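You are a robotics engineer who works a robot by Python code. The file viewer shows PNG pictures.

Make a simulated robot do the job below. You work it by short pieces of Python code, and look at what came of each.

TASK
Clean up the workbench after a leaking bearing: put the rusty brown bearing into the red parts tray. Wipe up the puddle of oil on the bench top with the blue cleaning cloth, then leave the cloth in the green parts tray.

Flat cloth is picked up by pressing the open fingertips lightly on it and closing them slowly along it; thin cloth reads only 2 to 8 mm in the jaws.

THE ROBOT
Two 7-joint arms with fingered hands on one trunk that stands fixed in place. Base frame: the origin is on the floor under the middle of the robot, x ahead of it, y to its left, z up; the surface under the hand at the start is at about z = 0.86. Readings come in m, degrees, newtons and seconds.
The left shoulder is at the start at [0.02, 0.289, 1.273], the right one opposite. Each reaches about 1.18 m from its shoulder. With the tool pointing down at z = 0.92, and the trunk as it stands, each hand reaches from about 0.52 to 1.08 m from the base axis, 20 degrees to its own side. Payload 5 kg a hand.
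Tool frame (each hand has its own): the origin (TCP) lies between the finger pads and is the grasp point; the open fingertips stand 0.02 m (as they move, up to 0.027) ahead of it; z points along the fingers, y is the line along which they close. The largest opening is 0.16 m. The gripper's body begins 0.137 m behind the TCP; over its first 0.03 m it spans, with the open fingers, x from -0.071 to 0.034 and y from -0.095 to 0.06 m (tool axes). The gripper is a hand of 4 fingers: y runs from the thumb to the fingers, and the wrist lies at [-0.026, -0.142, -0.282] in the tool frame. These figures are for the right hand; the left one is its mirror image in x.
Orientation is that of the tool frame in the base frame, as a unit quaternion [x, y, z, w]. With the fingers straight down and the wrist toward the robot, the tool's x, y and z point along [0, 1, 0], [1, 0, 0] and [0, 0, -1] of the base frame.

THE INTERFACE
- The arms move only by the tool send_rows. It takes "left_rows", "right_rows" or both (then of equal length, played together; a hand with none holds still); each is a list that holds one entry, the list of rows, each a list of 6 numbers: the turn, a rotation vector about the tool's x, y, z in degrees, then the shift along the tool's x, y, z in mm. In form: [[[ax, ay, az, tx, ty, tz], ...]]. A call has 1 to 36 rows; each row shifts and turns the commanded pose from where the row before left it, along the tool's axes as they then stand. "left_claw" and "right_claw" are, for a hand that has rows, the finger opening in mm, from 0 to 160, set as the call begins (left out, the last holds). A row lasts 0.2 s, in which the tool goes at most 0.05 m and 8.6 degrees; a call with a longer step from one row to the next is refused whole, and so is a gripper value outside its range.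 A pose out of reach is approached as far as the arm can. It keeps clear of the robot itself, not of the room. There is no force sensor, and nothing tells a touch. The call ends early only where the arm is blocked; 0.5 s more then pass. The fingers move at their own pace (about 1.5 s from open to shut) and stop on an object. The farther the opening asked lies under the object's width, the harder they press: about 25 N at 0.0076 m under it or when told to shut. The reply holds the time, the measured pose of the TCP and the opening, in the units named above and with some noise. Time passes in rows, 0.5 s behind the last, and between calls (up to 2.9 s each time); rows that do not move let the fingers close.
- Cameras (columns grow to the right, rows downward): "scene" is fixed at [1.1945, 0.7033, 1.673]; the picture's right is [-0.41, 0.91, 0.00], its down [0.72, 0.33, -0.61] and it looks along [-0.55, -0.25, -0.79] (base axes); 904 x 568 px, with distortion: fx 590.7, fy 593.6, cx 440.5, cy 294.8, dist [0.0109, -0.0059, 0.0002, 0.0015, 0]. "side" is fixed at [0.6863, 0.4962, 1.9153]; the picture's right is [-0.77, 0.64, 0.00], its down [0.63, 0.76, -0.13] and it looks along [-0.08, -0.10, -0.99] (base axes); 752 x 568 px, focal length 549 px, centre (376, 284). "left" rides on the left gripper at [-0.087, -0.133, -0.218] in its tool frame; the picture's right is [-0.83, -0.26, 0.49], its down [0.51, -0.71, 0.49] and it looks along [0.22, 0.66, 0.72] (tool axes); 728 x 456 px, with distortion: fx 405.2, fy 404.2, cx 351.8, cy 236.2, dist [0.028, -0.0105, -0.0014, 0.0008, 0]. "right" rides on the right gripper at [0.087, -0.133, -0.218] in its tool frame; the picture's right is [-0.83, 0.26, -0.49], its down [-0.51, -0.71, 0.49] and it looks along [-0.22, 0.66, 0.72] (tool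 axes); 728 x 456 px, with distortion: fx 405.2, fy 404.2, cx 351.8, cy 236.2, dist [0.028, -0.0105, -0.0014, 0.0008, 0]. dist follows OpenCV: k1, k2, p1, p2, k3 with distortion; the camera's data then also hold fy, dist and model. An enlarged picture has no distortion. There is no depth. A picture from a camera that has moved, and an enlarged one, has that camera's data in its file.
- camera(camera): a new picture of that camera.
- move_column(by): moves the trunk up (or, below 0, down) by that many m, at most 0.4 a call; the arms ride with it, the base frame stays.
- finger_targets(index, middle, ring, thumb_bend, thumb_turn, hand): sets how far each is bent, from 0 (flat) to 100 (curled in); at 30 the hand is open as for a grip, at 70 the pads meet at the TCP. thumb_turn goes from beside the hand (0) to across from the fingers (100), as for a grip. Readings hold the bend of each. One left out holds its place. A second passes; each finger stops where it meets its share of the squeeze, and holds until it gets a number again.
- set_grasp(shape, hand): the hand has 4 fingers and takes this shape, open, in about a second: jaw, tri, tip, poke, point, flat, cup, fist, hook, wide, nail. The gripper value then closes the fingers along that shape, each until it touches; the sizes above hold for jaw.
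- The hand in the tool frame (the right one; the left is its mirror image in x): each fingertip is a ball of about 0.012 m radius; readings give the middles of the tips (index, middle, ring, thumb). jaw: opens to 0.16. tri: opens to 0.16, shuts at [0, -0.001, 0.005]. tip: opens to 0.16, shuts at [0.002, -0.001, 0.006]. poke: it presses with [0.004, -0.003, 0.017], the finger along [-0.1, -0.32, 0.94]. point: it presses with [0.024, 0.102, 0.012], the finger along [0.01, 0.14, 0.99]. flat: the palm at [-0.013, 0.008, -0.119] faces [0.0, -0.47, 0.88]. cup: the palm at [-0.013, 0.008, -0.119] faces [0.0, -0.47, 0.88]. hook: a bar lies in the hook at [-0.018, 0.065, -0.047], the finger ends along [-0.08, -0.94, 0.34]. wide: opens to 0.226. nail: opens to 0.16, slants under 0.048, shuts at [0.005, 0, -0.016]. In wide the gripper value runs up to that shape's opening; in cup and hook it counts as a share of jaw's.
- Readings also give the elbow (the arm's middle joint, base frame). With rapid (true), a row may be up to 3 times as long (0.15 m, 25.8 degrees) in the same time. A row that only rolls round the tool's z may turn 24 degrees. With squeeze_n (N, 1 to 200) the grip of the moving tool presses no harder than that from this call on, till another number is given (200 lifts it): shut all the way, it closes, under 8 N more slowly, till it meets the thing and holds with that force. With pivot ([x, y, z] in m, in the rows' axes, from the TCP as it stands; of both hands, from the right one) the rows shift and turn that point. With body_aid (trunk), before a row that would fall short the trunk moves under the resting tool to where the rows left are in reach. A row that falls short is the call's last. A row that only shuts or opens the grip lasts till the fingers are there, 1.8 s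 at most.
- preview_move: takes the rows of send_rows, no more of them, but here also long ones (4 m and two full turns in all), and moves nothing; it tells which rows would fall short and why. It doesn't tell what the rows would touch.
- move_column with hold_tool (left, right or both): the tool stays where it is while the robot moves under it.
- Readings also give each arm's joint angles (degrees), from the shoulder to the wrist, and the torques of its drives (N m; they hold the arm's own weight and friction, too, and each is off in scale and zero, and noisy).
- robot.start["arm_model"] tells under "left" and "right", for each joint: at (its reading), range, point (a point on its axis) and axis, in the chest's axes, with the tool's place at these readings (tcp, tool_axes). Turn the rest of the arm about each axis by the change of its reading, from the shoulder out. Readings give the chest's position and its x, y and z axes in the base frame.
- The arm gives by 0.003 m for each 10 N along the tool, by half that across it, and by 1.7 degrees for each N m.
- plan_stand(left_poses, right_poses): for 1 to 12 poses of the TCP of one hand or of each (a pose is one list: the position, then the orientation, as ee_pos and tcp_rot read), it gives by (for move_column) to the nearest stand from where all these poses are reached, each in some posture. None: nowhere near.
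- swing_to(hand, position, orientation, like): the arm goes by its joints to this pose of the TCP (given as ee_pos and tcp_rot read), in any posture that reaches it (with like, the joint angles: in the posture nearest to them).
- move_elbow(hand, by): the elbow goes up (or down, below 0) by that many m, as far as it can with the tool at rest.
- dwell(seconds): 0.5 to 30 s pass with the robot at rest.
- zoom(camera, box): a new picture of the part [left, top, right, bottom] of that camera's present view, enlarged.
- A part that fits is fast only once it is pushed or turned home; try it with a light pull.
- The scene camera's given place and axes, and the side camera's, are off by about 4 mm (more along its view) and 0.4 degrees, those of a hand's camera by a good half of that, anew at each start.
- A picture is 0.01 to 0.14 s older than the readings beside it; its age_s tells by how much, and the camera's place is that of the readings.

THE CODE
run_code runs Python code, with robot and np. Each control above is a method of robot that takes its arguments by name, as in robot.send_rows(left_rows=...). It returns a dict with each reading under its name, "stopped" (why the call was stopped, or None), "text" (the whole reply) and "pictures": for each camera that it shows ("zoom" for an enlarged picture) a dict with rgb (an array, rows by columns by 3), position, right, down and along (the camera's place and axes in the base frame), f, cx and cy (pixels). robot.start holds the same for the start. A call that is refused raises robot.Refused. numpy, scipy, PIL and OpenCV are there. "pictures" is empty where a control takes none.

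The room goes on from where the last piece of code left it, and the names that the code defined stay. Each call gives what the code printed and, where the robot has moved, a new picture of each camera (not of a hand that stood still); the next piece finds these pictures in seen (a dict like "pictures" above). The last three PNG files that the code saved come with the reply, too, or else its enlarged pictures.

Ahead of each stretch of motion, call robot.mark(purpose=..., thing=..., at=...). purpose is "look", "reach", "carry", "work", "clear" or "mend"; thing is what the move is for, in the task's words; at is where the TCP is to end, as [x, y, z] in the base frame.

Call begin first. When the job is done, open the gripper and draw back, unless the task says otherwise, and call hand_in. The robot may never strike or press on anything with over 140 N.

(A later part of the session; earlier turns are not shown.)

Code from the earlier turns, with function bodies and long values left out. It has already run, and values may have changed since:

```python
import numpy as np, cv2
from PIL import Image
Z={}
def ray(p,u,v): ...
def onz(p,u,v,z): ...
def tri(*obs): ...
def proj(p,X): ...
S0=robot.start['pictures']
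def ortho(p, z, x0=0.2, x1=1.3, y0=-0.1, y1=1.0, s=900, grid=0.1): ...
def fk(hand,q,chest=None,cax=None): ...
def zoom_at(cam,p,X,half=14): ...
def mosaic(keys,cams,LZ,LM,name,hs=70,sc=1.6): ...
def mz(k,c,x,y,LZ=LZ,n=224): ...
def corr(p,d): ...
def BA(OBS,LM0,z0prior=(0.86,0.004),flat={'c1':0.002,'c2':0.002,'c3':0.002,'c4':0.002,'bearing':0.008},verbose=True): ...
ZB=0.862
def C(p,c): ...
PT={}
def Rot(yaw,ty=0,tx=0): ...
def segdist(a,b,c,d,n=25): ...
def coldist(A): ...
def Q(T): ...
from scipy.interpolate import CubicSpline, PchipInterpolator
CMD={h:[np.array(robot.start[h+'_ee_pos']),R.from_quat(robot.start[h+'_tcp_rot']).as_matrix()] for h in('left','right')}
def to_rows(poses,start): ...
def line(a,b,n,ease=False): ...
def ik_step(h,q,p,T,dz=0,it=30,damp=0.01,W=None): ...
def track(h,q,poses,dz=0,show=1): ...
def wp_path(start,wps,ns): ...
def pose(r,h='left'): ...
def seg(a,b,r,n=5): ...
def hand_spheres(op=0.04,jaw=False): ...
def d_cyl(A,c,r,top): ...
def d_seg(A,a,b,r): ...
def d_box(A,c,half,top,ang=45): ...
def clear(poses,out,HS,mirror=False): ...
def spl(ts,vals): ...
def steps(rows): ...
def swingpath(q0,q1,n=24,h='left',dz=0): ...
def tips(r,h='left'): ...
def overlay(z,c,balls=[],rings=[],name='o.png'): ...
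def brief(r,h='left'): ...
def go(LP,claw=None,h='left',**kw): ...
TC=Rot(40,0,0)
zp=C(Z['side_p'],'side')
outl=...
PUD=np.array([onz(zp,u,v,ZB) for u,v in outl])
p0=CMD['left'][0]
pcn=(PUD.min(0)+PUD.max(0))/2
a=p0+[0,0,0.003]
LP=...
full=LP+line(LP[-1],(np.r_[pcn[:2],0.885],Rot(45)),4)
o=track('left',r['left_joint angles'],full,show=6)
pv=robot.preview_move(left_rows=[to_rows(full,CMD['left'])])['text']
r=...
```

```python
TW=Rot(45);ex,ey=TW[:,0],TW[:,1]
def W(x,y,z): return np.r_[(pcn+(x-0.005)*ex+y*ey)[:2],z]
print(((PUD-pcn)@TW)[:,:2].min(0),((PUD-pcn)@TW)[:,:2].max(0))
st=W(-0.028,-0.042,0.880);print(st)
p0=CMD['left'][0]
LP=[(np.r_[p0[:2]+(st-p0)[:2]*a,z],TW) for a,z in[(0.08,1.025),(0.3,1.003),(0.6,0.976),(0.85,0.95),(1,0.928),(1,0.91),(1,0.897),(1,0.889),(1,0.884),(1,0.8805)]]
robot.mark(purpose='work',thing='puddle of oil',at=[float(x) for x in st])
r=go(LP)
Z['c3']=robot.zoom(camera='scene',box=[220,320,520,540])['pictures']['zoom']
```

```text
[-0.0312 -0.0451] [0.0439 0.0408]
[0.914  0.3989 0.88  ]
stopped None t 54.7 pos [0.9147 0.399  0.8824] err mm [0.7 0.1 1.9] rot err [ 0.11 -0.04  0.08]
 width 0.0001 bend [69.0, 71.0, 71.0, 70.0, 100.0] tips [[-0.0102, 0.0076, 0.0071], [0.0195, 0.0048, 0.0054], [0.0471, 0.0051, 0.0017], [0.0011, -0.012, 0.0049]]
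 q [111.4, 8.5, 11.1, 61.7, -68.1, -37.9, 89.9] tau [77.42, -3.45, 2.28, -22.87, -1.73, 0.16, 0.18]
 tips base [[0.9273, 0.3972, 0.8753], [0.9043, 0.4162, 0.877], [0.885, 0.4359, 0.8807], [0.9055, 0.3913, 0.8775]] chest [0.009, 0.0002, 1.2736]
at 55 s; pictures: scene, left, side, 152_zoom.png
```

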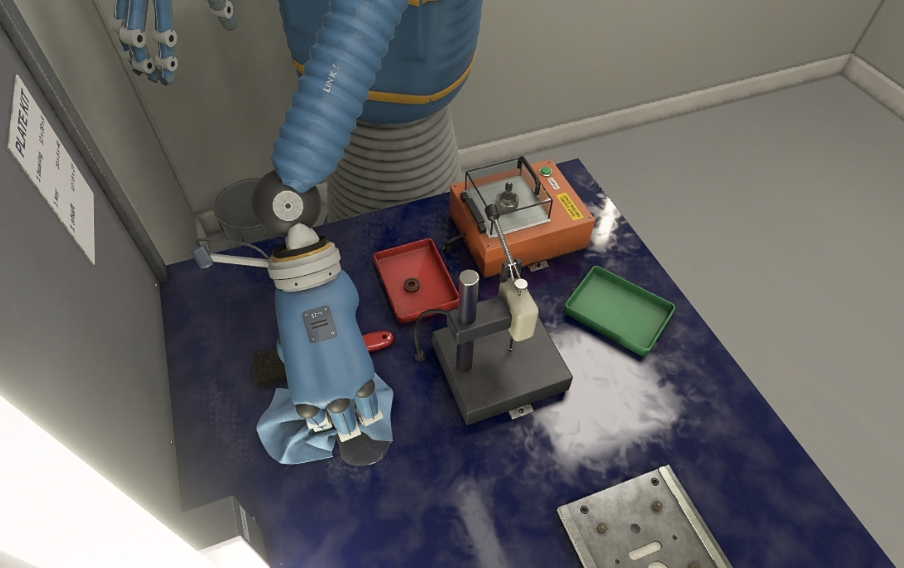

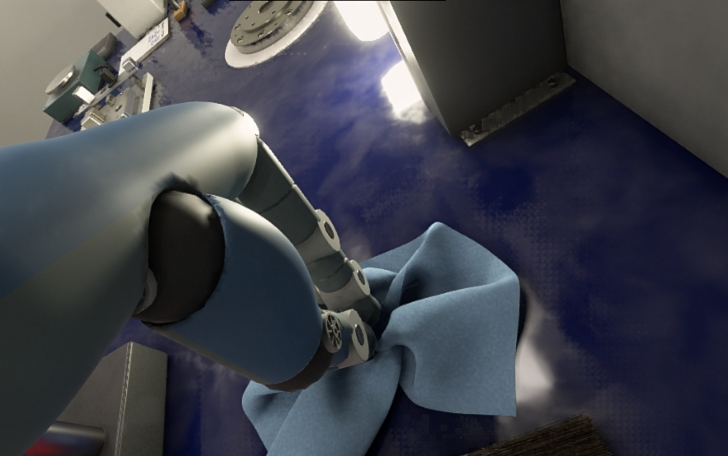

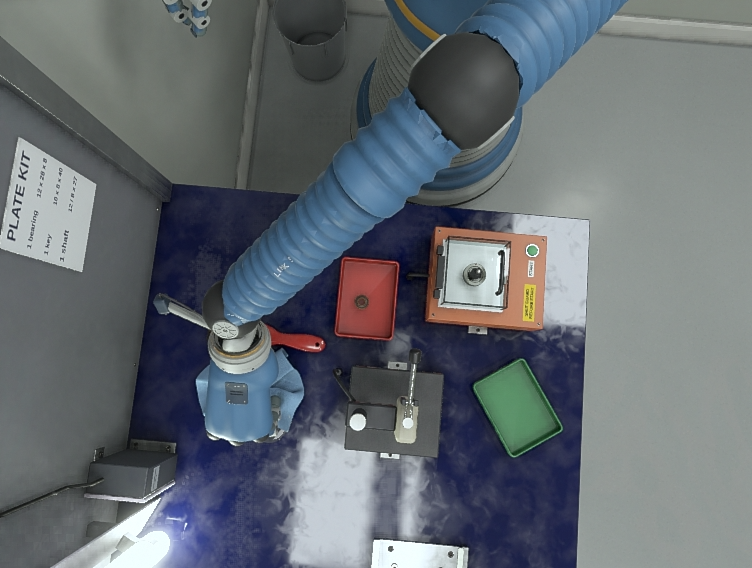

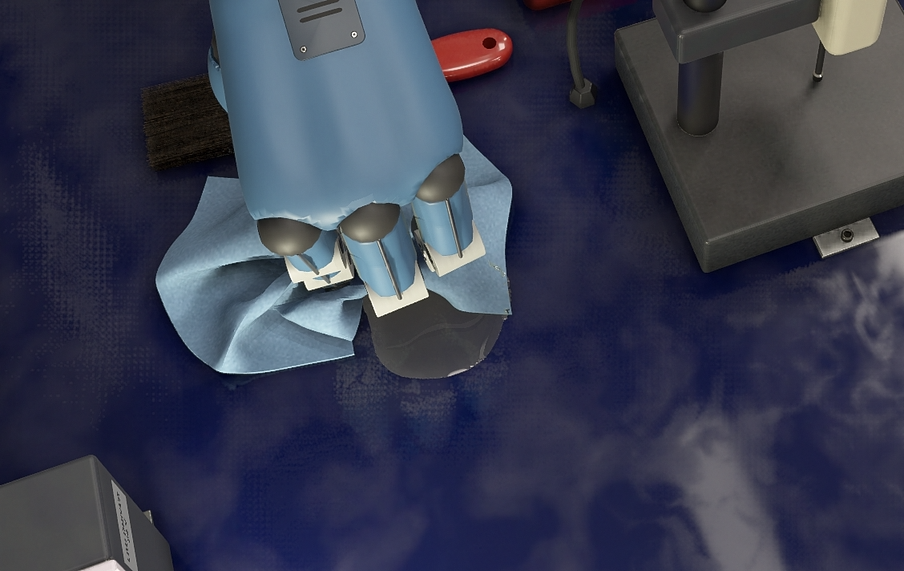

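```python
zw=0.8792
def serp(xs,y0,y1,n=8,z=zw,first_dir=1):
    out=[];d=first_dir
    for k,x in enumerate(xs):
        for i in range(1,n+1):
            u=i/n;s=(1-np.cos(np.pi*u))/2;y=y0+(y1-y0)*(s if d>0 else 1-s)
            xx=x
            if k<len(xs)-1:
                if i==n:xx=(x+xs[k+1])/2
                elif i==n-1:xx=x+0.1*(xs[k+1]-x)
            if k>0 and i==1:xx=x+0.1*(xs[k-1]-x)
            out.append((W(xx,y,z),TW))
        d=-d
    return out
LP=serp([-0.028,-0.006,0.016,0.038],-0.046,0.056)
print(steps(to_rows(LP,CMD['left'])))
o=track('left',r['left_joint angles'],LP,show=0);clear(LP,o,hand_spheres(0.01,True))
pv=robot.preview_move(left_rows=[to_rows(LP,CMD['left'])])['text'];print(pv)
if 'every row is in reach' in pv:
    robot.mark(purpose='work',thing='puddle of oil',at=[float(x) for x in LP[-1][0]])
    r=go(LP)
    Z['c4']=robot.zoom(camera='scene',box=[220,320,520,540])['pictures']['zoom']
```

```text
(np.float64(0.0), np.float64(19.5))
{'column': (0.052, 25, 46), 'head': (0.05, 29, 41), 'base': (0.05, 28, 41), 'cable': (0.005, 31, 43), 'lamp': (0.079, 6, 15), 'box': (0.082, 5, 42), 'panel': (0.086, 0, 49)}
every row is in reach
left fingertips at the last pose, as now bent (base frame): [[0.877, 0.44, 0.873], [0.855, 0.459, 0.874], [0.834, 0.48, 0.879], [0.855, 0.434, 0.875]]
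stopped None t 61.5 pos [0.8668 0.4452 0.8827] err mm [2.3 2.5 3.5] rot err [ 0.12 -0.3   0.08]
 width 0.0001 bend [69.0, 71.0, 71.0, 70.0, 100.0] tips [[-0.0102, 0.0076, 0.0071], [0.019, 0.006, 0.0062], [0.0471, 0.0051, 0.0017], [0.0011, -0.012, 0.0049]]
 q [117.1, 10.3, 4.7, 74.0, -74.2, -30.7, 98.5] tau [71.2, -4.81, 2.39, -19.09, -1.0, -0.11, 0.17]
 tips base [[0.8794, 0.4434, 0.8757], [0.8576, 0.4629, 0.8765], [0.8371, 0.4821, 0.8809], [0.8576, 0.4375, 0.8777]] chest [0.0106, 0.0001, 1.2733]
at 61 s; pictures: scene, left, side, 156_zoom.png
```

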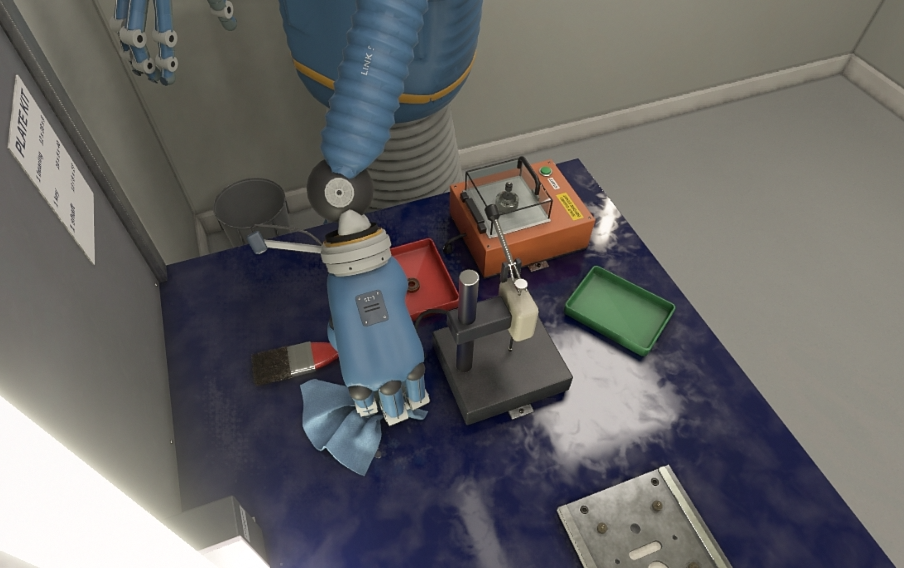

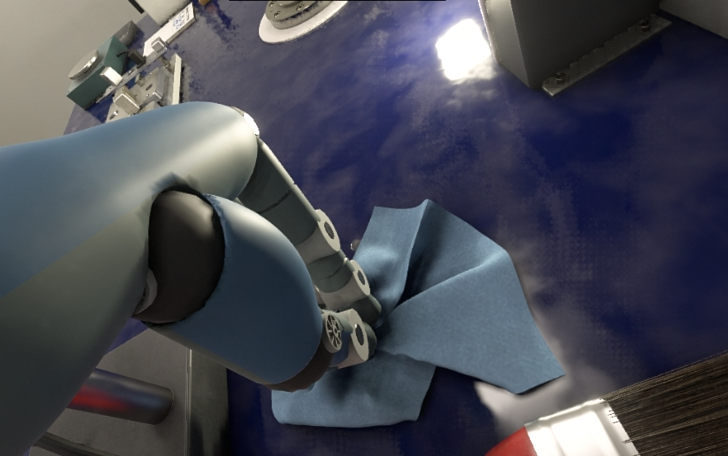

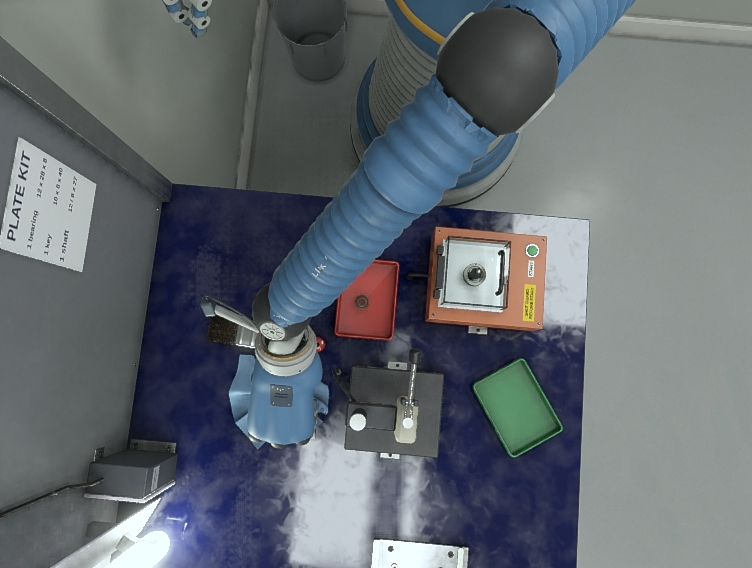

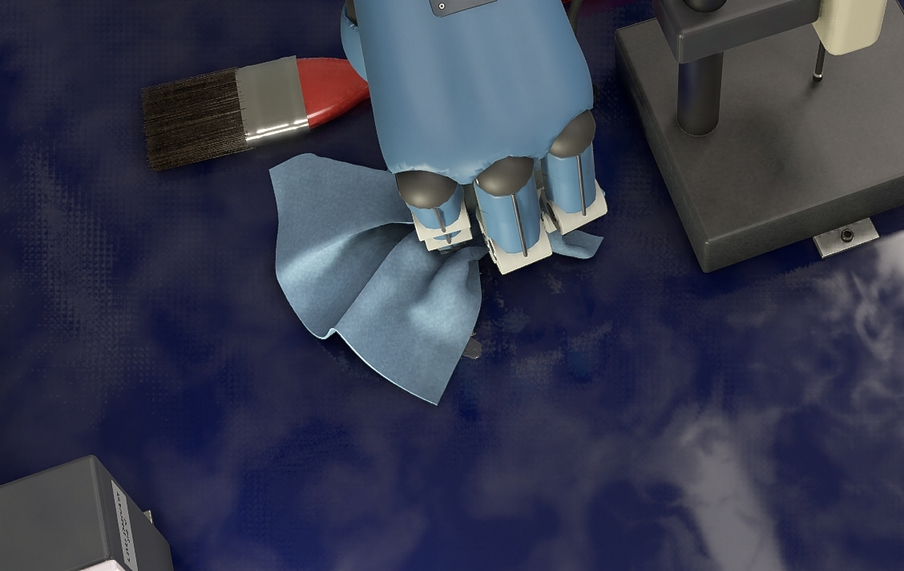

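```python
X=onz(C(Z['c4'],'scene'),473,348,ZB);print(X,(X-pcn)@TW)
Z['c5']=robot.zoom(camera='scene',box=[300,385,450,490])['pictures']['zoom']
zc=C(Z['c5'],'scene');im=Z['c5']['rgb'].copy();cv2.polylines(im,[np.round(proj(zc,PUD)).astype(np.int32)],True,(255,255,0),1);Image.fromarray(im).save('o1.png')
Z['c6']=robot.zoom(camera='left',box=[300,160,600,440])['pictures']['zoom']
zc=C(Z['c6'],'left');im=Z['c6']['rgb'].copy();cv2.polylines(im,[np.round(proj(zc,PUD)).astype(np.int32)],True,(255,255,0),1);Image.fromarray(im).save('o2.png')
```

```text
[0.9281 0.486  0.862 ] [0.0186 0.0296 0.    ]
at 61 s; pictures: o1.png, o2.png
```

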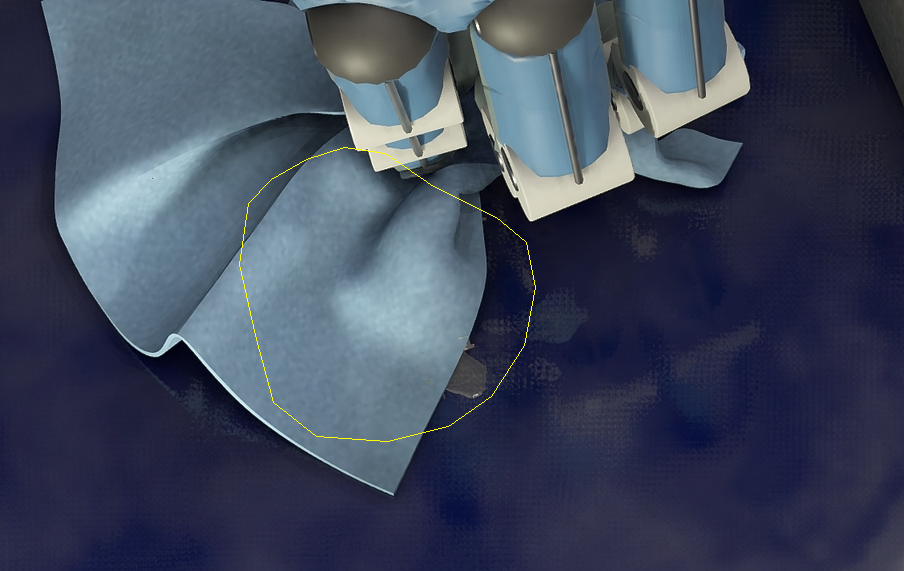

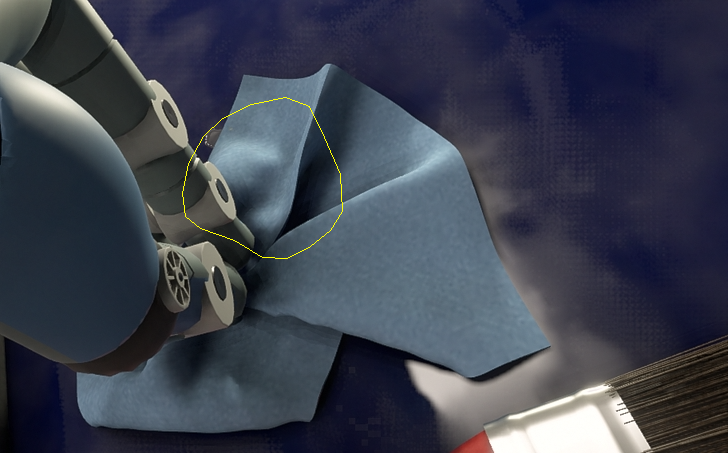

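```python
zw=0.8785
kn=np.array([[0.038,-0.046],[0.034,-0.005],[0.030,0.030],[0.0,0.036],[-0.032,0.028],[-0.02,0.012],[0.015,0.018],[0.036,0.008],[0.015,-0.006],[-0.02,-0.006],[-0.034,-0.018],[-0.015,-0.032],[0.012,-0.034]])
ts=np.r_[0,np.cumsum(np.linalg.norm(np.diff(kn,axis=0),axis=1)**0.6)];ts=ts/ts[-1]*30
cs=CubicSpline(ts,kn,bc_type='clamped');xy=cs(np.arange(1,31))
LP=[(W(x,y,zw),TW) for x,y in xy]
print(steps(to_rows(LP,CMD['left'])),xy.min(0),xy.max(0))
o=track('left',r['left_joint angles'],LP,show=0);clear(LP[1:],o[1:],hand_spheres(0.01,True))
pv=robot.preview_move(left_rows=[to_rows(LP,CMD['left'])])['text'];print(pv)
if 'every row is in reach' in pv:
    robot.mark(purpose='work',thing='puddle of oil',at=[float(x) for x in LP[-1][0]])
    r=go(LP)
    Z['c7']=robot.zoom(camera='scene',box=[260,350,480,510])['pictures']['zoom']
```

```text
(np.float64(0.0), np.float64(18.1)) [-0.0332 -0.0398] [0.0371 0.036 ]
{'column': (0.056, 16, 45), 'head': (0.054, 0, 41), 'base': (0.053, 0, 41), 'cable': (0.014, 0, 43), 'lamp': (0.091, 9, 15), 'box': (0.081, 9, 42), 'panel': (0.081, 23, 49)}
every row is in reach
left fingertips at the last pose, as now bent (base frame): [[0.903, 0.43, 0.872], [0.882, 0.45, 0.873], [0.861, 0.47, 0.878], [0.882, 0.425, 0.874]]
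stopped None t 68.0 pos [0.8935 0.4341 0.8825] err mm [2.1 1.3 4. ] rot err [-0.13 -0.32 -0.03]
 width 0.0001 bend [69.0, 71.0, 71.0, 70.0, 100.0] tips [[-0.0103, 0.0066, 0.0068], [0.019, 0.006, 0.0062], [0.0471, 0.0051, 0.0017], [0.0011, -0.012, 0.0049]]
 q [114.3, 10.7, 8.2, 67.4, -70.7, -34.0, 92.7] tau [73.24, -2.67, 1.41, -20.81, -1.6, -0.68, 0.03]
 tips base [[0.9055, 0.4315, 0.8758], [0.8844, 0.4518, 0.8762], [0.8638, 0.471, 0.8806], [0.8843, 0.4264, 0.8776]] chest [0.0095, 0.0003, 1.2722]
at 68 s; pictures: scene, left, side, 162_zoom.png
```

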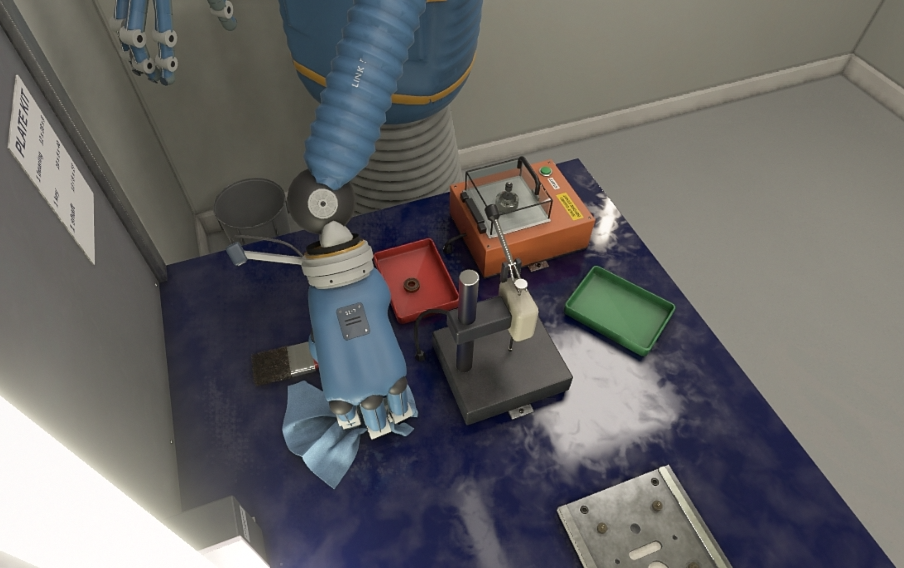

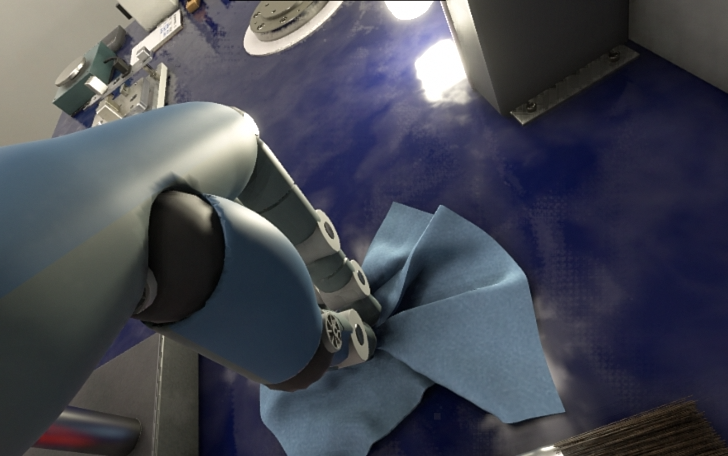

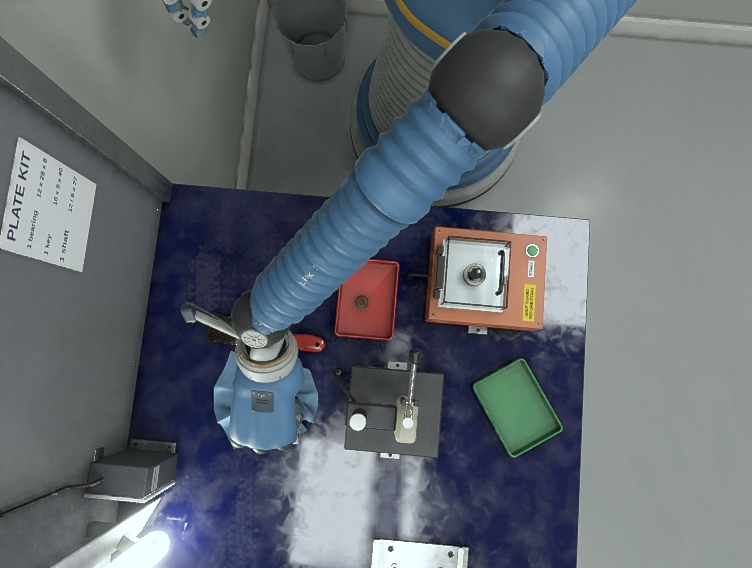

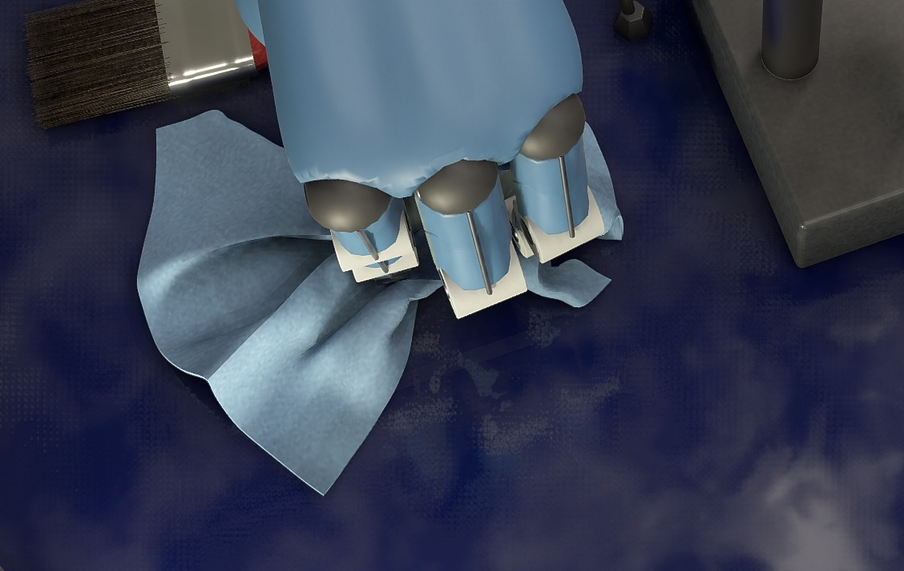

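```python
zg=C(S0['side'],'side');Z['g0']=robot.zoom(camera='side',box=[450,345,590,470])['pictures']['zoom']
GC=(PT['green c1']+PT['green c2']+PT['green c3']+PT['green c4'])/4;print(GC)
p0=CMD['left'][0]
LP=spl([0,4,8,13,19,26],[[*p0,45,0,0],[0.90,0.445,0.955,44,0,0],[0.915,0.52,1.05,36,0,0],[0.87,0.68,1.08,16,0,0],[0.70,0.775,1.07,-3,0,0],[GC[0],GC[1],1.01,-12,0,0]])
full=LP+line(LP[-1],(np.r_[GC[:2],0.90],Rot(-12)),4)
print(steps(to_rows(LP,CMD['left'])))
o=track('left',r['left_joint angles'],full,show=3);clear(full,o,hand_spheres(0.01,True))
pv=robot.preview_move(left_rows=[to_rows(full,CMD['left'])])['text'];print(pv)
```

```text
[0.5453 0.734  0.8833]
(np.float64(4.3), np.float64(35.6))
0 [0.892 0.433 0.885] [114.  11.   8.  68. -70. -35.  92.] err 0.0001 elb [0.44 0.37 1.42] col 0.189
3 [0.9   0.445 0.955] [119.  13.  11.  67. -68. -39.  84.] err 0.0000 elb [0.43 0.39 1.45] col 0.208
6 [0.913 0.494 1.032] [123.  20.  16.  63. -65. -42.  67.] err 0.0000 elb [0.4  0.44 1.47] col 0.228
9 [0.909 0.582 1.071] [124.  31.  22.  58. -63. -41.  43.] err 0.0000 elb [0.37 0.51 1.46] col 0.241
12 [0.87 0.68 1.08] [123.  44.  31.  54. -59. -42.  14.] err 0.0001 elb [0.32 0.59 1.42] col 0.272
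15 [0.795 0.749 1.082] [127.  57.  35.  58. -57. -46.  -7.] err 0.0000 elb [0.25 0.66 1.4 ] col 0.338
18 [0.7   0.775 1.07 ] [139.  71.  33.  70. -63. -50. -16.] err 0.0000 elb [0.16 0.71 1.37] col 0.397
21 [0.607 0.76  1.039] [156.  90.  30.  85. -81. -61. -16.] err 0.0001 elb [0.06 0.74 1.27] col 0.431
24 [0.55  0.736 1.012] [159. 104.  38.  95. -92. -72. -16.] err 0.0000 elb [0.02 0.73 1.18] col 0.448
27 [0.545 0.734 0.955] [158. 107.  35.  96. -94. -68. -17.] err 0.0000 elb [0.01 0.72 1.15] col 0.430
29 [0.545 0.734 0.9  ] [157. 109.  31.  95. -96. -63. -19.] err 0.0000 elb [0.01 0.72 1.14] col 0.418
{'column': (0.045, 9, 5), 'head': (0.069, 9, 1), 'base': (0.077, 0, 41), 'cable': (0.034, 0, 43), 'orange': (0.084, 29, 5)}
every row is in reach
left fingertips at the last pose, as now bent (base frame): [[0.549, 0.722, 0.894], [0.555, 0.751, 0.895], [0.56, 0.779, 0.9], [0.534, 0.737, 0.896]]
at 68 s; pictures: scene, side, 164_zoom.png
```

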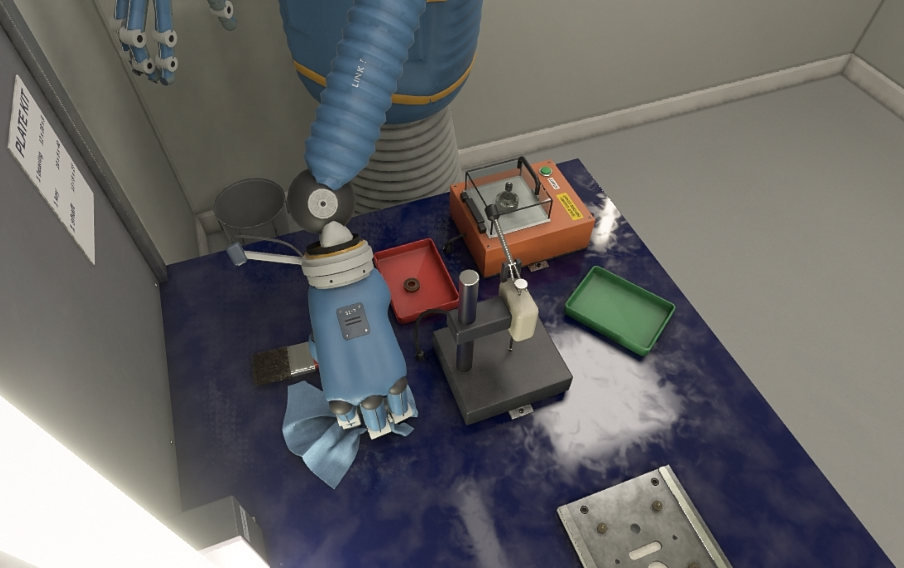

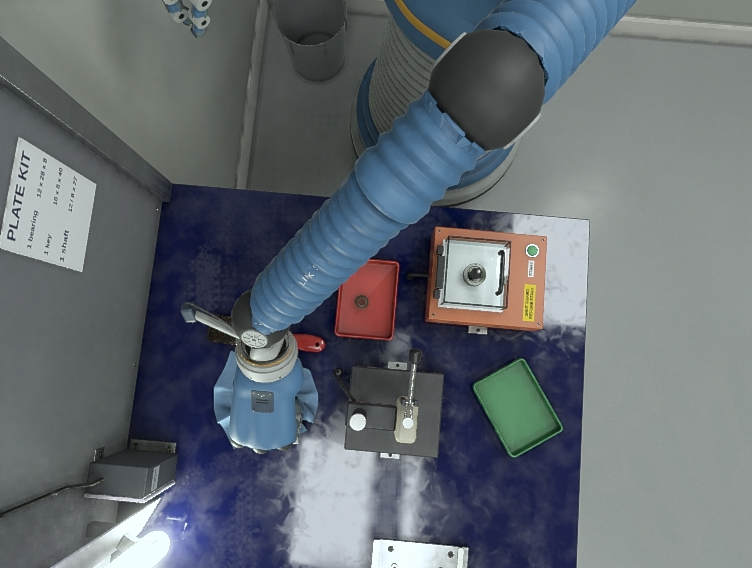

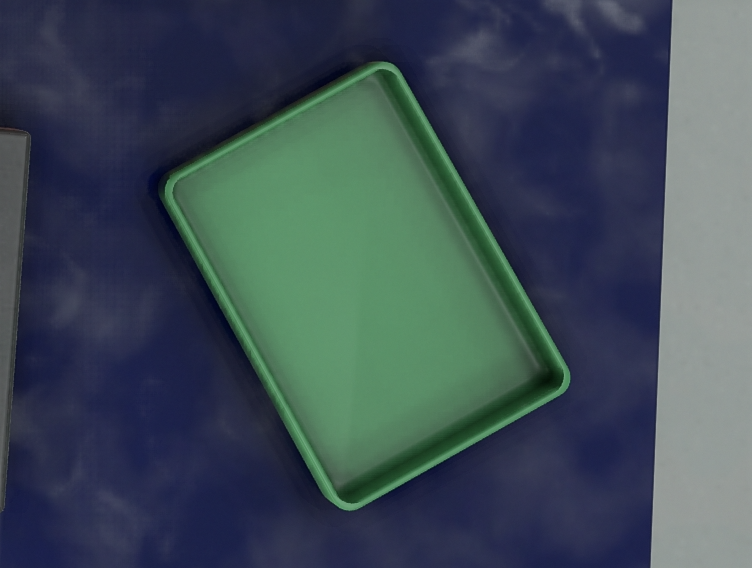

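```python
LP=spl([0,5,9,14],[[*p0,45,0,0],[0.902,0.447,0.96,44,0,0],[0.918,0.525,1.055,36,0,0],[0.89,0.645,1.085,21,0,0]])
print(steps(to_rows(LP,CMD['left'])))
o=track('left',r['left_joint angles'],LP,show=0);clear(LP,o,hand_spheres(0.01,True))
robot.mark(purpose='carry',thing='blue cleaning cloth',at=[float(GC[0]),float(GC[1]),0.90])
r=go(LP)
Z['p1']=robot.zoom(camera='scene',box=[260,360,480,510])['pictures']['zoom']
Z['h1']=robot.zoom(camera='scene',box=[390,300,670,520])['pictures']['zoom']
Z['p2']=robot.zoom(camera='side',box=[200,350,340,490])['pictures']['zoom']
```

```text
(np.float64(4.0), np.float64(34.5))
{'column': (0.047, 10, 5), 'head': (0.071, 10, 1), 'base': (0.076, 0, 41), 'cable': (0.033, 0, 43)}
stopped None t 71.4 pos [0.8926 0.6461 1.0837] err mm [ 2.6  1.1 -1.3] rot err [-0.35  0.1  -0.06]
 width 0.0001 bend [69.0, 71.0, 71.0, 70.0, 100.0] tips [[-0.0103, 0.0066, 0.0068], [0.019, 0.006, 0.0062], [0.0471, 0.0051, 0.0017], [0.0011, -0.012, 0.0049]]
 q [122.9, 39.4, 28.3, 53.8, -60.4, -42.2, 23.9] tau [74.08, -14.92, 10.33, -22.34, -0.66, 2.88, 0.17]
 tips base [[0.9024, 0.6388, 1.0769], [0.8914, 0.666, 1.0774], [0.8805, 0.6919, 1.0817], [0.881, 0.6428, 1.0788]] chest [0.0092, 0.0031, 1.2721]
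at 72 s; pictures: scene, left, side, 168_zoom.png, 169_zoom.png, 170_zoom.png
```

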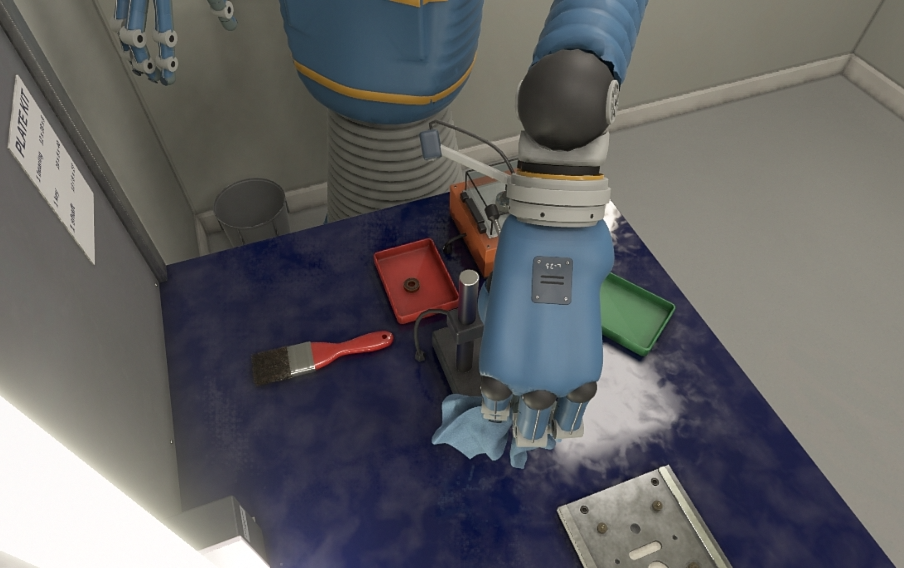

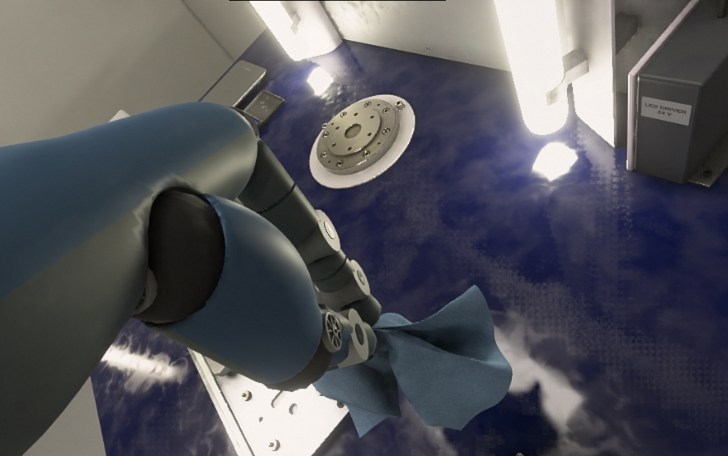

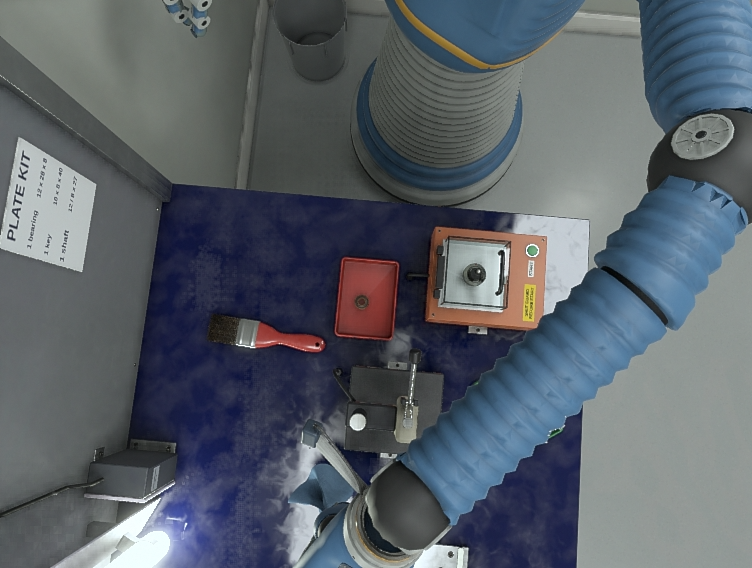

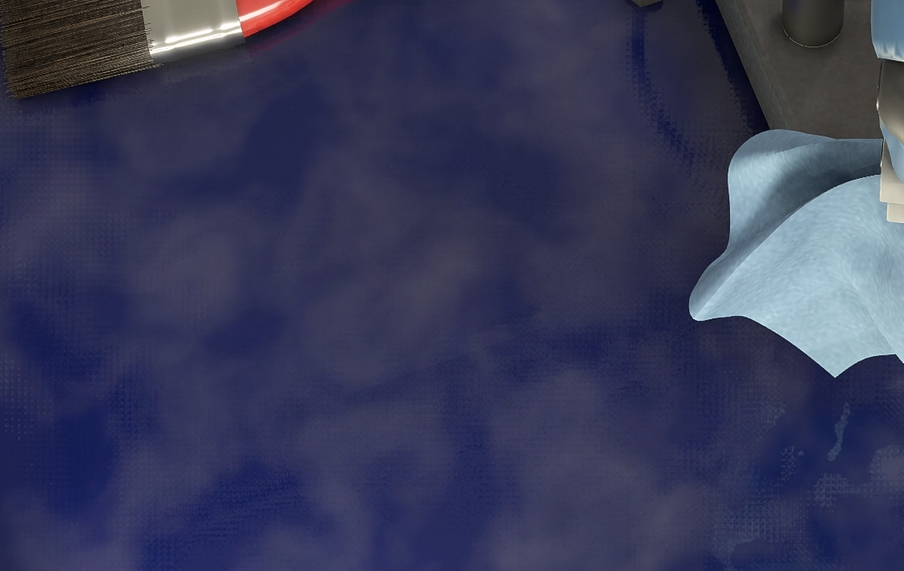

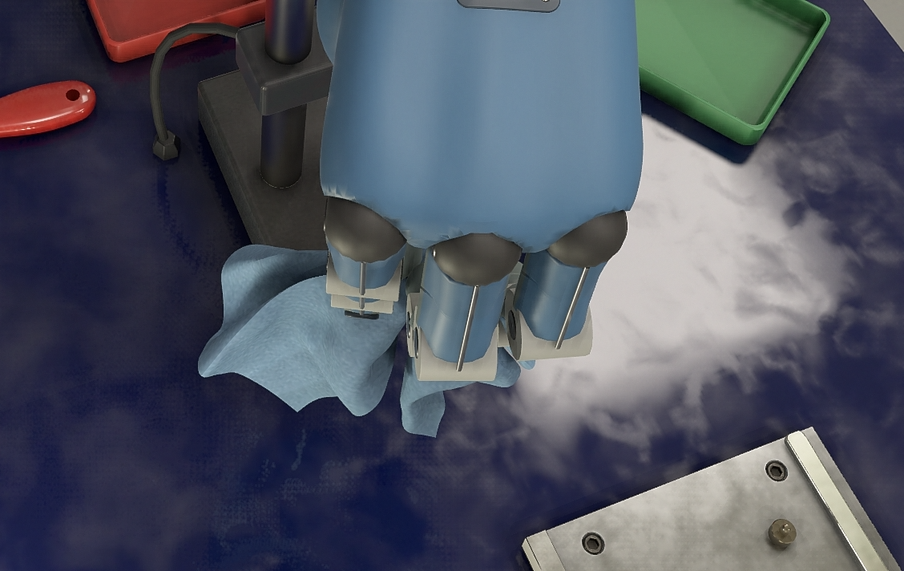

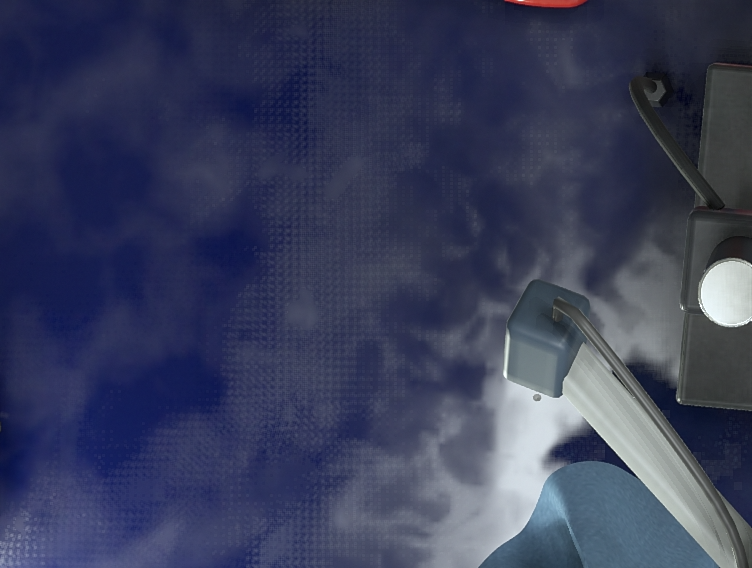

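```python
p_,T_=pose(r);a,b,c=C(seen['left'],'left'),C(Z['h1'],'scene'),C(seen['side'],'side')
for k,o_ in[('cornerA',[(a,475,285),(b,298,411)]),('ridge',[(a,511,372),(b,202,374),(c,289,499)]),('B?',[(a,462,430),(b,228,262)]),('B2',[(a,425,420),(b,240,246),(c,318,464)]),('fold',[(a,390,314),(b,362,415)])]:
    X,e=tri(*o_);print(k,T_.T@(X-p_),e)
Z['h2']=robot.zoom(camera='left',box=[280,250,560,456])['pictures']['zoom']
Z['h3']=robot.zoom(camera='side',box=[260,440,400,560])['pictures']['zoom']
```

```text
cornerA [-0.0553  0.0289  0.0869] [0.0226, 0.0226]
ridge [-0.0749 -0.0013  0.1208] [0.0314, 0.0039, 0.03]
B? [-0.045  -0.0555  0.0905] [0.0257, 0.0257]
B2 [-0.0468 -0.0519  0.0521] [0.0375, 0.0224, 0.0201]
fold [-0.0056  0.0343  0.0732] [0.001, 0.001]
at 72 s; pictures: 172_zoom.png, 173_zoom.png
```

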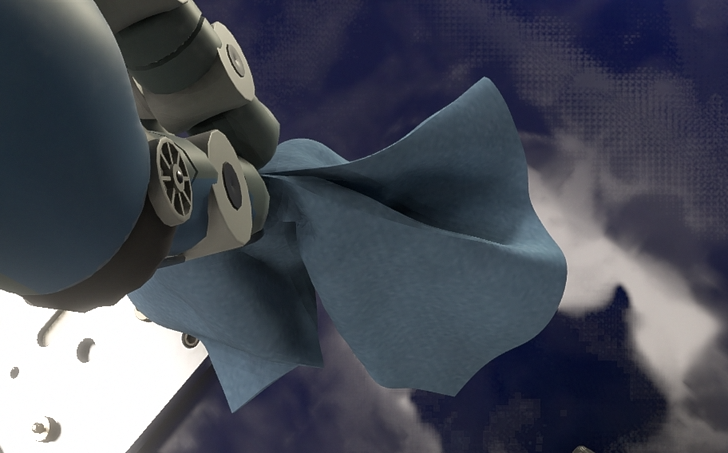

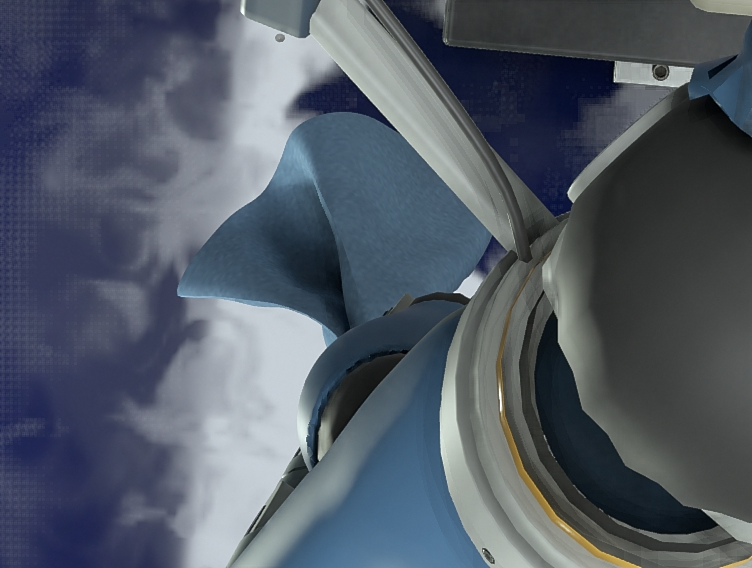

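```python
for k,o_ in[('ridge1',[(a,475,285),(b,202,374),(c,289,499)]),('ridge2',[(a,511,372),(b,240,248),(c,318,464)])]:
    X,e=tri(*o_);print(k,T_.T@(X-p_),e)
def along(cam,u,v,L):
    o_,d_=ray(cam,u,v);q=p_+T_@[0,0,0.012];bb=(o_-q)@d_;cc_=(o_-q)@(o_-q)-L*L;t=-bb+np.sqrt(max(bb*bb-cc_,0));return T_.T@(o_+t*d_-p_)
for k,cam,u,v in[('A',b,298,411),('C',b,436,436),('C2',b,512,385),('C3',b,530,367),('B',a,462,430),('D',a,361,437),('D2',a,401,416),('E',a,313,384)]:
    print(k,along(cam,u,v,0.11),along(cam,u,v,0.125))
X=onz(a,519,454,ZB);print('speck',X,(X-pcn)@TW,proj(C(seen['scene'],'scene'),X),proj(c,X))
Z['sp']=robot.zoom(camera='left',box=[460,380,582,456])['pictures']['zoom']
u,v=proj(c,X)[0];Z['sp2']=robot.zoom(camera='side',box=[int(u-50),int(v-40),int(u+50),int(v+40)])['pictures']['zoom']
```

```text
ridge1 [-0.0783  0.0187  0.0735] [0.0024, 0.0014, 0.003]
ridge2 [-0.0663 -0.0484  0.08  ] [0.0045, 0.0027, 0.0033]
A [-0.0318  0.017   0.1159] [-0.0313  0.0104  0.1326]
C [0.0331 0.0258 0.1137] [0.0352 0.0193 0.1304]
C2 [0.0673 0.0045 0.0989] [ 0.0702 -0.0025  0.1154]
C3 [ 0.075  -0.0021  0.0924] [ 0.0781 -0.0095  0.1091]
B [-0.0173 -0.0598  0.1027] [-0.0128 -0.055   0.1235]
D [ 0.0591 -0.0359  0.0975] [ 0.0664 -0.031   0.1132]
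D2 [ 0.0274 -0.0294  0.1144] [ 0.0328 -0.0245  0.1301]
E [0.0832 0.0156 0.0822] [0.0906 0.0221 0.0952]
speck [0.839  0.5911 0.862 ] [0.156  0.0409 0.    ] [[470.012  429.6829]] [[346.4606 449.7532]]
at 72 s; pictures: 174_zoom.png, 175_zoom.png
```

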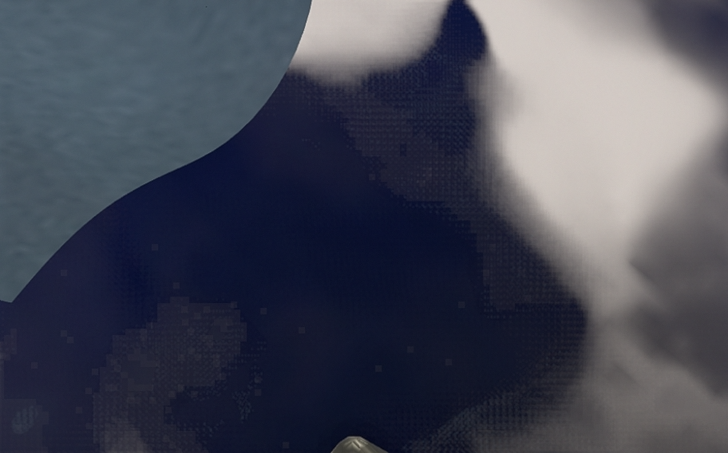

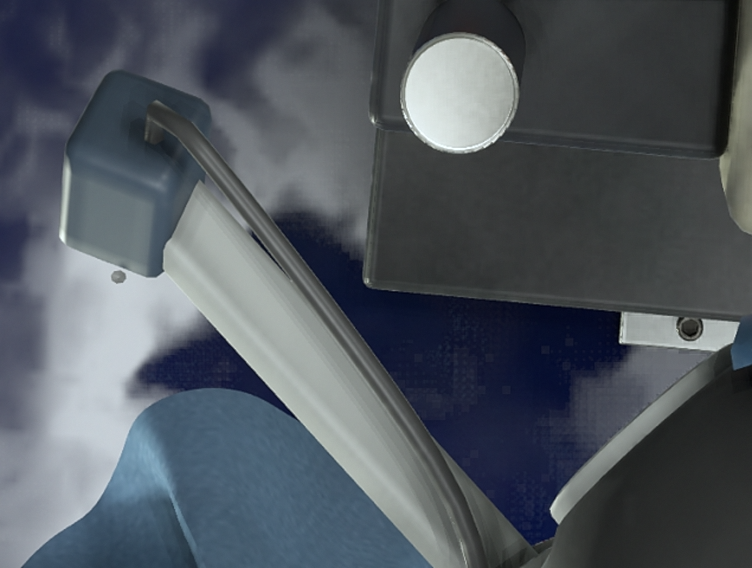

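```python
g=C(Z['g0'],'side')
GI=np.array([onz(g,u,v,0.884) for u,v in[(388,62),(572,384),(343,512),(159,186)]]);print(GI,np.linalg.norm(np.roll(GI,-1,0)-GI,axis=1))
GC=GI.mean(0);TT=Rot(-12.5);gx,gy=TT[:,0],TT[:,1]
def G(x,y,z): return np.r_[(GC+x*gx+y*gy)[:2],z]
p0=CMD['left'][0]
e1=G(0.022,0.013,0.948)
LP=spl([0,5,10,15,22],[[*p0,21,0,0],[0.80,0.735,1.085,8,0,0],[0.655,0.77,1.07,-6,0,0],[*G(0.024,0.018,1.025),-12,0,0],[*e1,-12.5,0,0]])
print(steps(to_rows(LP,CMD['left'])),[(((p-GC)@TT)[:2].round(3).tolist(),round(p[2],3)) for p,T in LP[11:]])
```

```text
[[0.4787 0.6731 0.884 ]
 [0.508  0.8168 0.884 ]
 [0.6123 0.7946 0.884 ]
 [0.5839 0.6503 0.884 ]] [0.1466 0.1067 0.1471 0.1076]
(np.float64(3.6), np.float64(35.2)) [([0.044, 0.056], np.float64(1.057)), ([0.036, 0.04], np.float64(1.048)), ([0.029, 0.027], np.float64(1.037)), ([0.024, 0.018], np.float64(1.025)), ([0.021, 0.012], np.float64(1.011)), ([0.019, 0.009], np.float64(0.996)), ([0.019, 0.009], np.float64(0.982)), ([0.02, 0.01], np.float64(0.969)), ([0.021, 0.011], np.float64(0.958)), ([0.022, 0.012], np.float64(0.951)), ([0.022, 0.013], np.float64(0.948))]
at 72 s; pictures: none, as the robot has not moved
```

```python
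e1=G(-0.020,0.012,0.958)
LP=spl([0,5,10,15,22],[[*p0,21,0,0],[0.80,0.725,1.088,8,0,0],[0.655,0.74,1.075,-6,0,0],[*G(-0.014,0.017,1.028),-12,0,0],[*e1,-12.5,0,0]])
print(steps(to_rows(LP,CMD['left'])),[(((p-GC)@TT)[:2].round(3).tolist(),round(p[2],3)) for p,T in LP[11:]])
o=track('left',r['left_joint angles'],LP,show=7);clear(LP,o,hand_spheres(0.01,True))
clear(LP,o,np.array([[-0.078,0.019,0.075,0.005],[-0.066,-0.048,0.08,0.005],[-0.015,-0.057,0.12,0.005],[-0.03,0.014,0.13,0.005],[0.06,-0.03,0.11,0.005]]))
pv=robot.preview_move(left_rows=[to_rows(LP,CMD['left'])])['text'];print(pv)
if 'every row is in reach' in pv:
    r=go(LP)
    Z['g1']=robot.zoom(camera='scene',box=[520,220,720,380])['pictures']['zoom']
    Z['g2']=robot.zoom(camera='side',box=[440,335,600,480])['pictures']['zoom']
    Z['g3']=robot.zoom(camera='left',box=[250,200,620,456])['pictures']['zoom']
```

```text
(np.float64(3.6), np.float64(33.1)) [([0.01, 0.06], np.float64(1.06)), ([0.0, 0.042], np.float64(1.051)), ([-0.008, 0.028], np.float64(1.04)), ([-0.014, 0.017], np.float64(1.028)), ([-0.018, 0.01], np.float64(1.015)), ([-0.021, 0.007], np.float64(1.001)), ([-0.022, 0.007], np.float64(0.988)), ([-0.022, 0.008], np.float64(0.976)), ([-0.021, 0.009], np.float64(0.967)), ([-0.02, 0.011], np.float64(0.96)), ([-0.02, 0.012], np.float64(0.958))]
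0 [0.885 0.651 1.085] [124.  40.  28.  55. -61. -42.  23.] err 0.0002 elb [0.34 0.57 1.44] col 0.263
7 [0.711 0.745 1.084] [142.  69.  29.  73. -65. -48.  -9.] err 0.0000 elb [0.16 0.7  1.39] col 0.380
14 [0.559 0.716 1.028] [165. 103.  34.  97. -93. -73. -13.] err 0.0000 elb [0.03 0.73 1.18] col 0.438
21 [0.553 0.712 0.958] [163. 109.  31.  98. -97. -70. -15.] err 0.0000 elb [0.02 0.72 1.14] col 0.414
{'column': (0.064, 0, 5), 'head': (0.068, 8, 10), 'base': (0.097, 21, 10)}
{'column': (0.062, 2, 1), 'lever': (0.064, 7, 0), 'head': (0.008, 7, 0), 'base': (0.04, 8, 3), 'cable': (0.093, 1, 1), 'orange': (0.043, 17, 1), 'guard': (0.08, 17, 1)}
every row is in reach
left fingertips at the last pose, as now bent (base frame): [[0.557, 0.7, 0.952], [0.563, 0.728, 0.953], [0.568, 0.757, 0.958], [0.541, 0.715, 0.954]]
stopped None t 77.1 pos [0.553  0.7141 0.9585] err mm [-0.1  2.5  0.5] rot err [-0.29  0.36 -0.16]
 width 0.0001 bend [70.0, 71.0, 71.0, 70.0, 100.0] tips [[-0.0099, 0.0036, 0.0072], [0.0194, 0.0063, 0.0068], [0.0471, 0.0051, 0.0017], [-0.0001, -0.0098, 0.0048]]
 q [142.9, 100.5, 42.6, 97.1, -88.8, -60.1, -14.6] tau [32.08, -29.18, 18.36, 4.38, 1.01, 3.04, 0.27]
 tips base [[0.5543, 0.7036, 0.9513], [0.5634, 0.7316, 0.9515], [0.5683, 0.7589, 0.9565], [0.5434, 0.7161, 0.9537]] chest [0.0068, 0.0039, 1.2691]
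at 77 s; pictures: scene, left, side, 178_zoom.png, 179_zoom.png, 180_zoom.png
```

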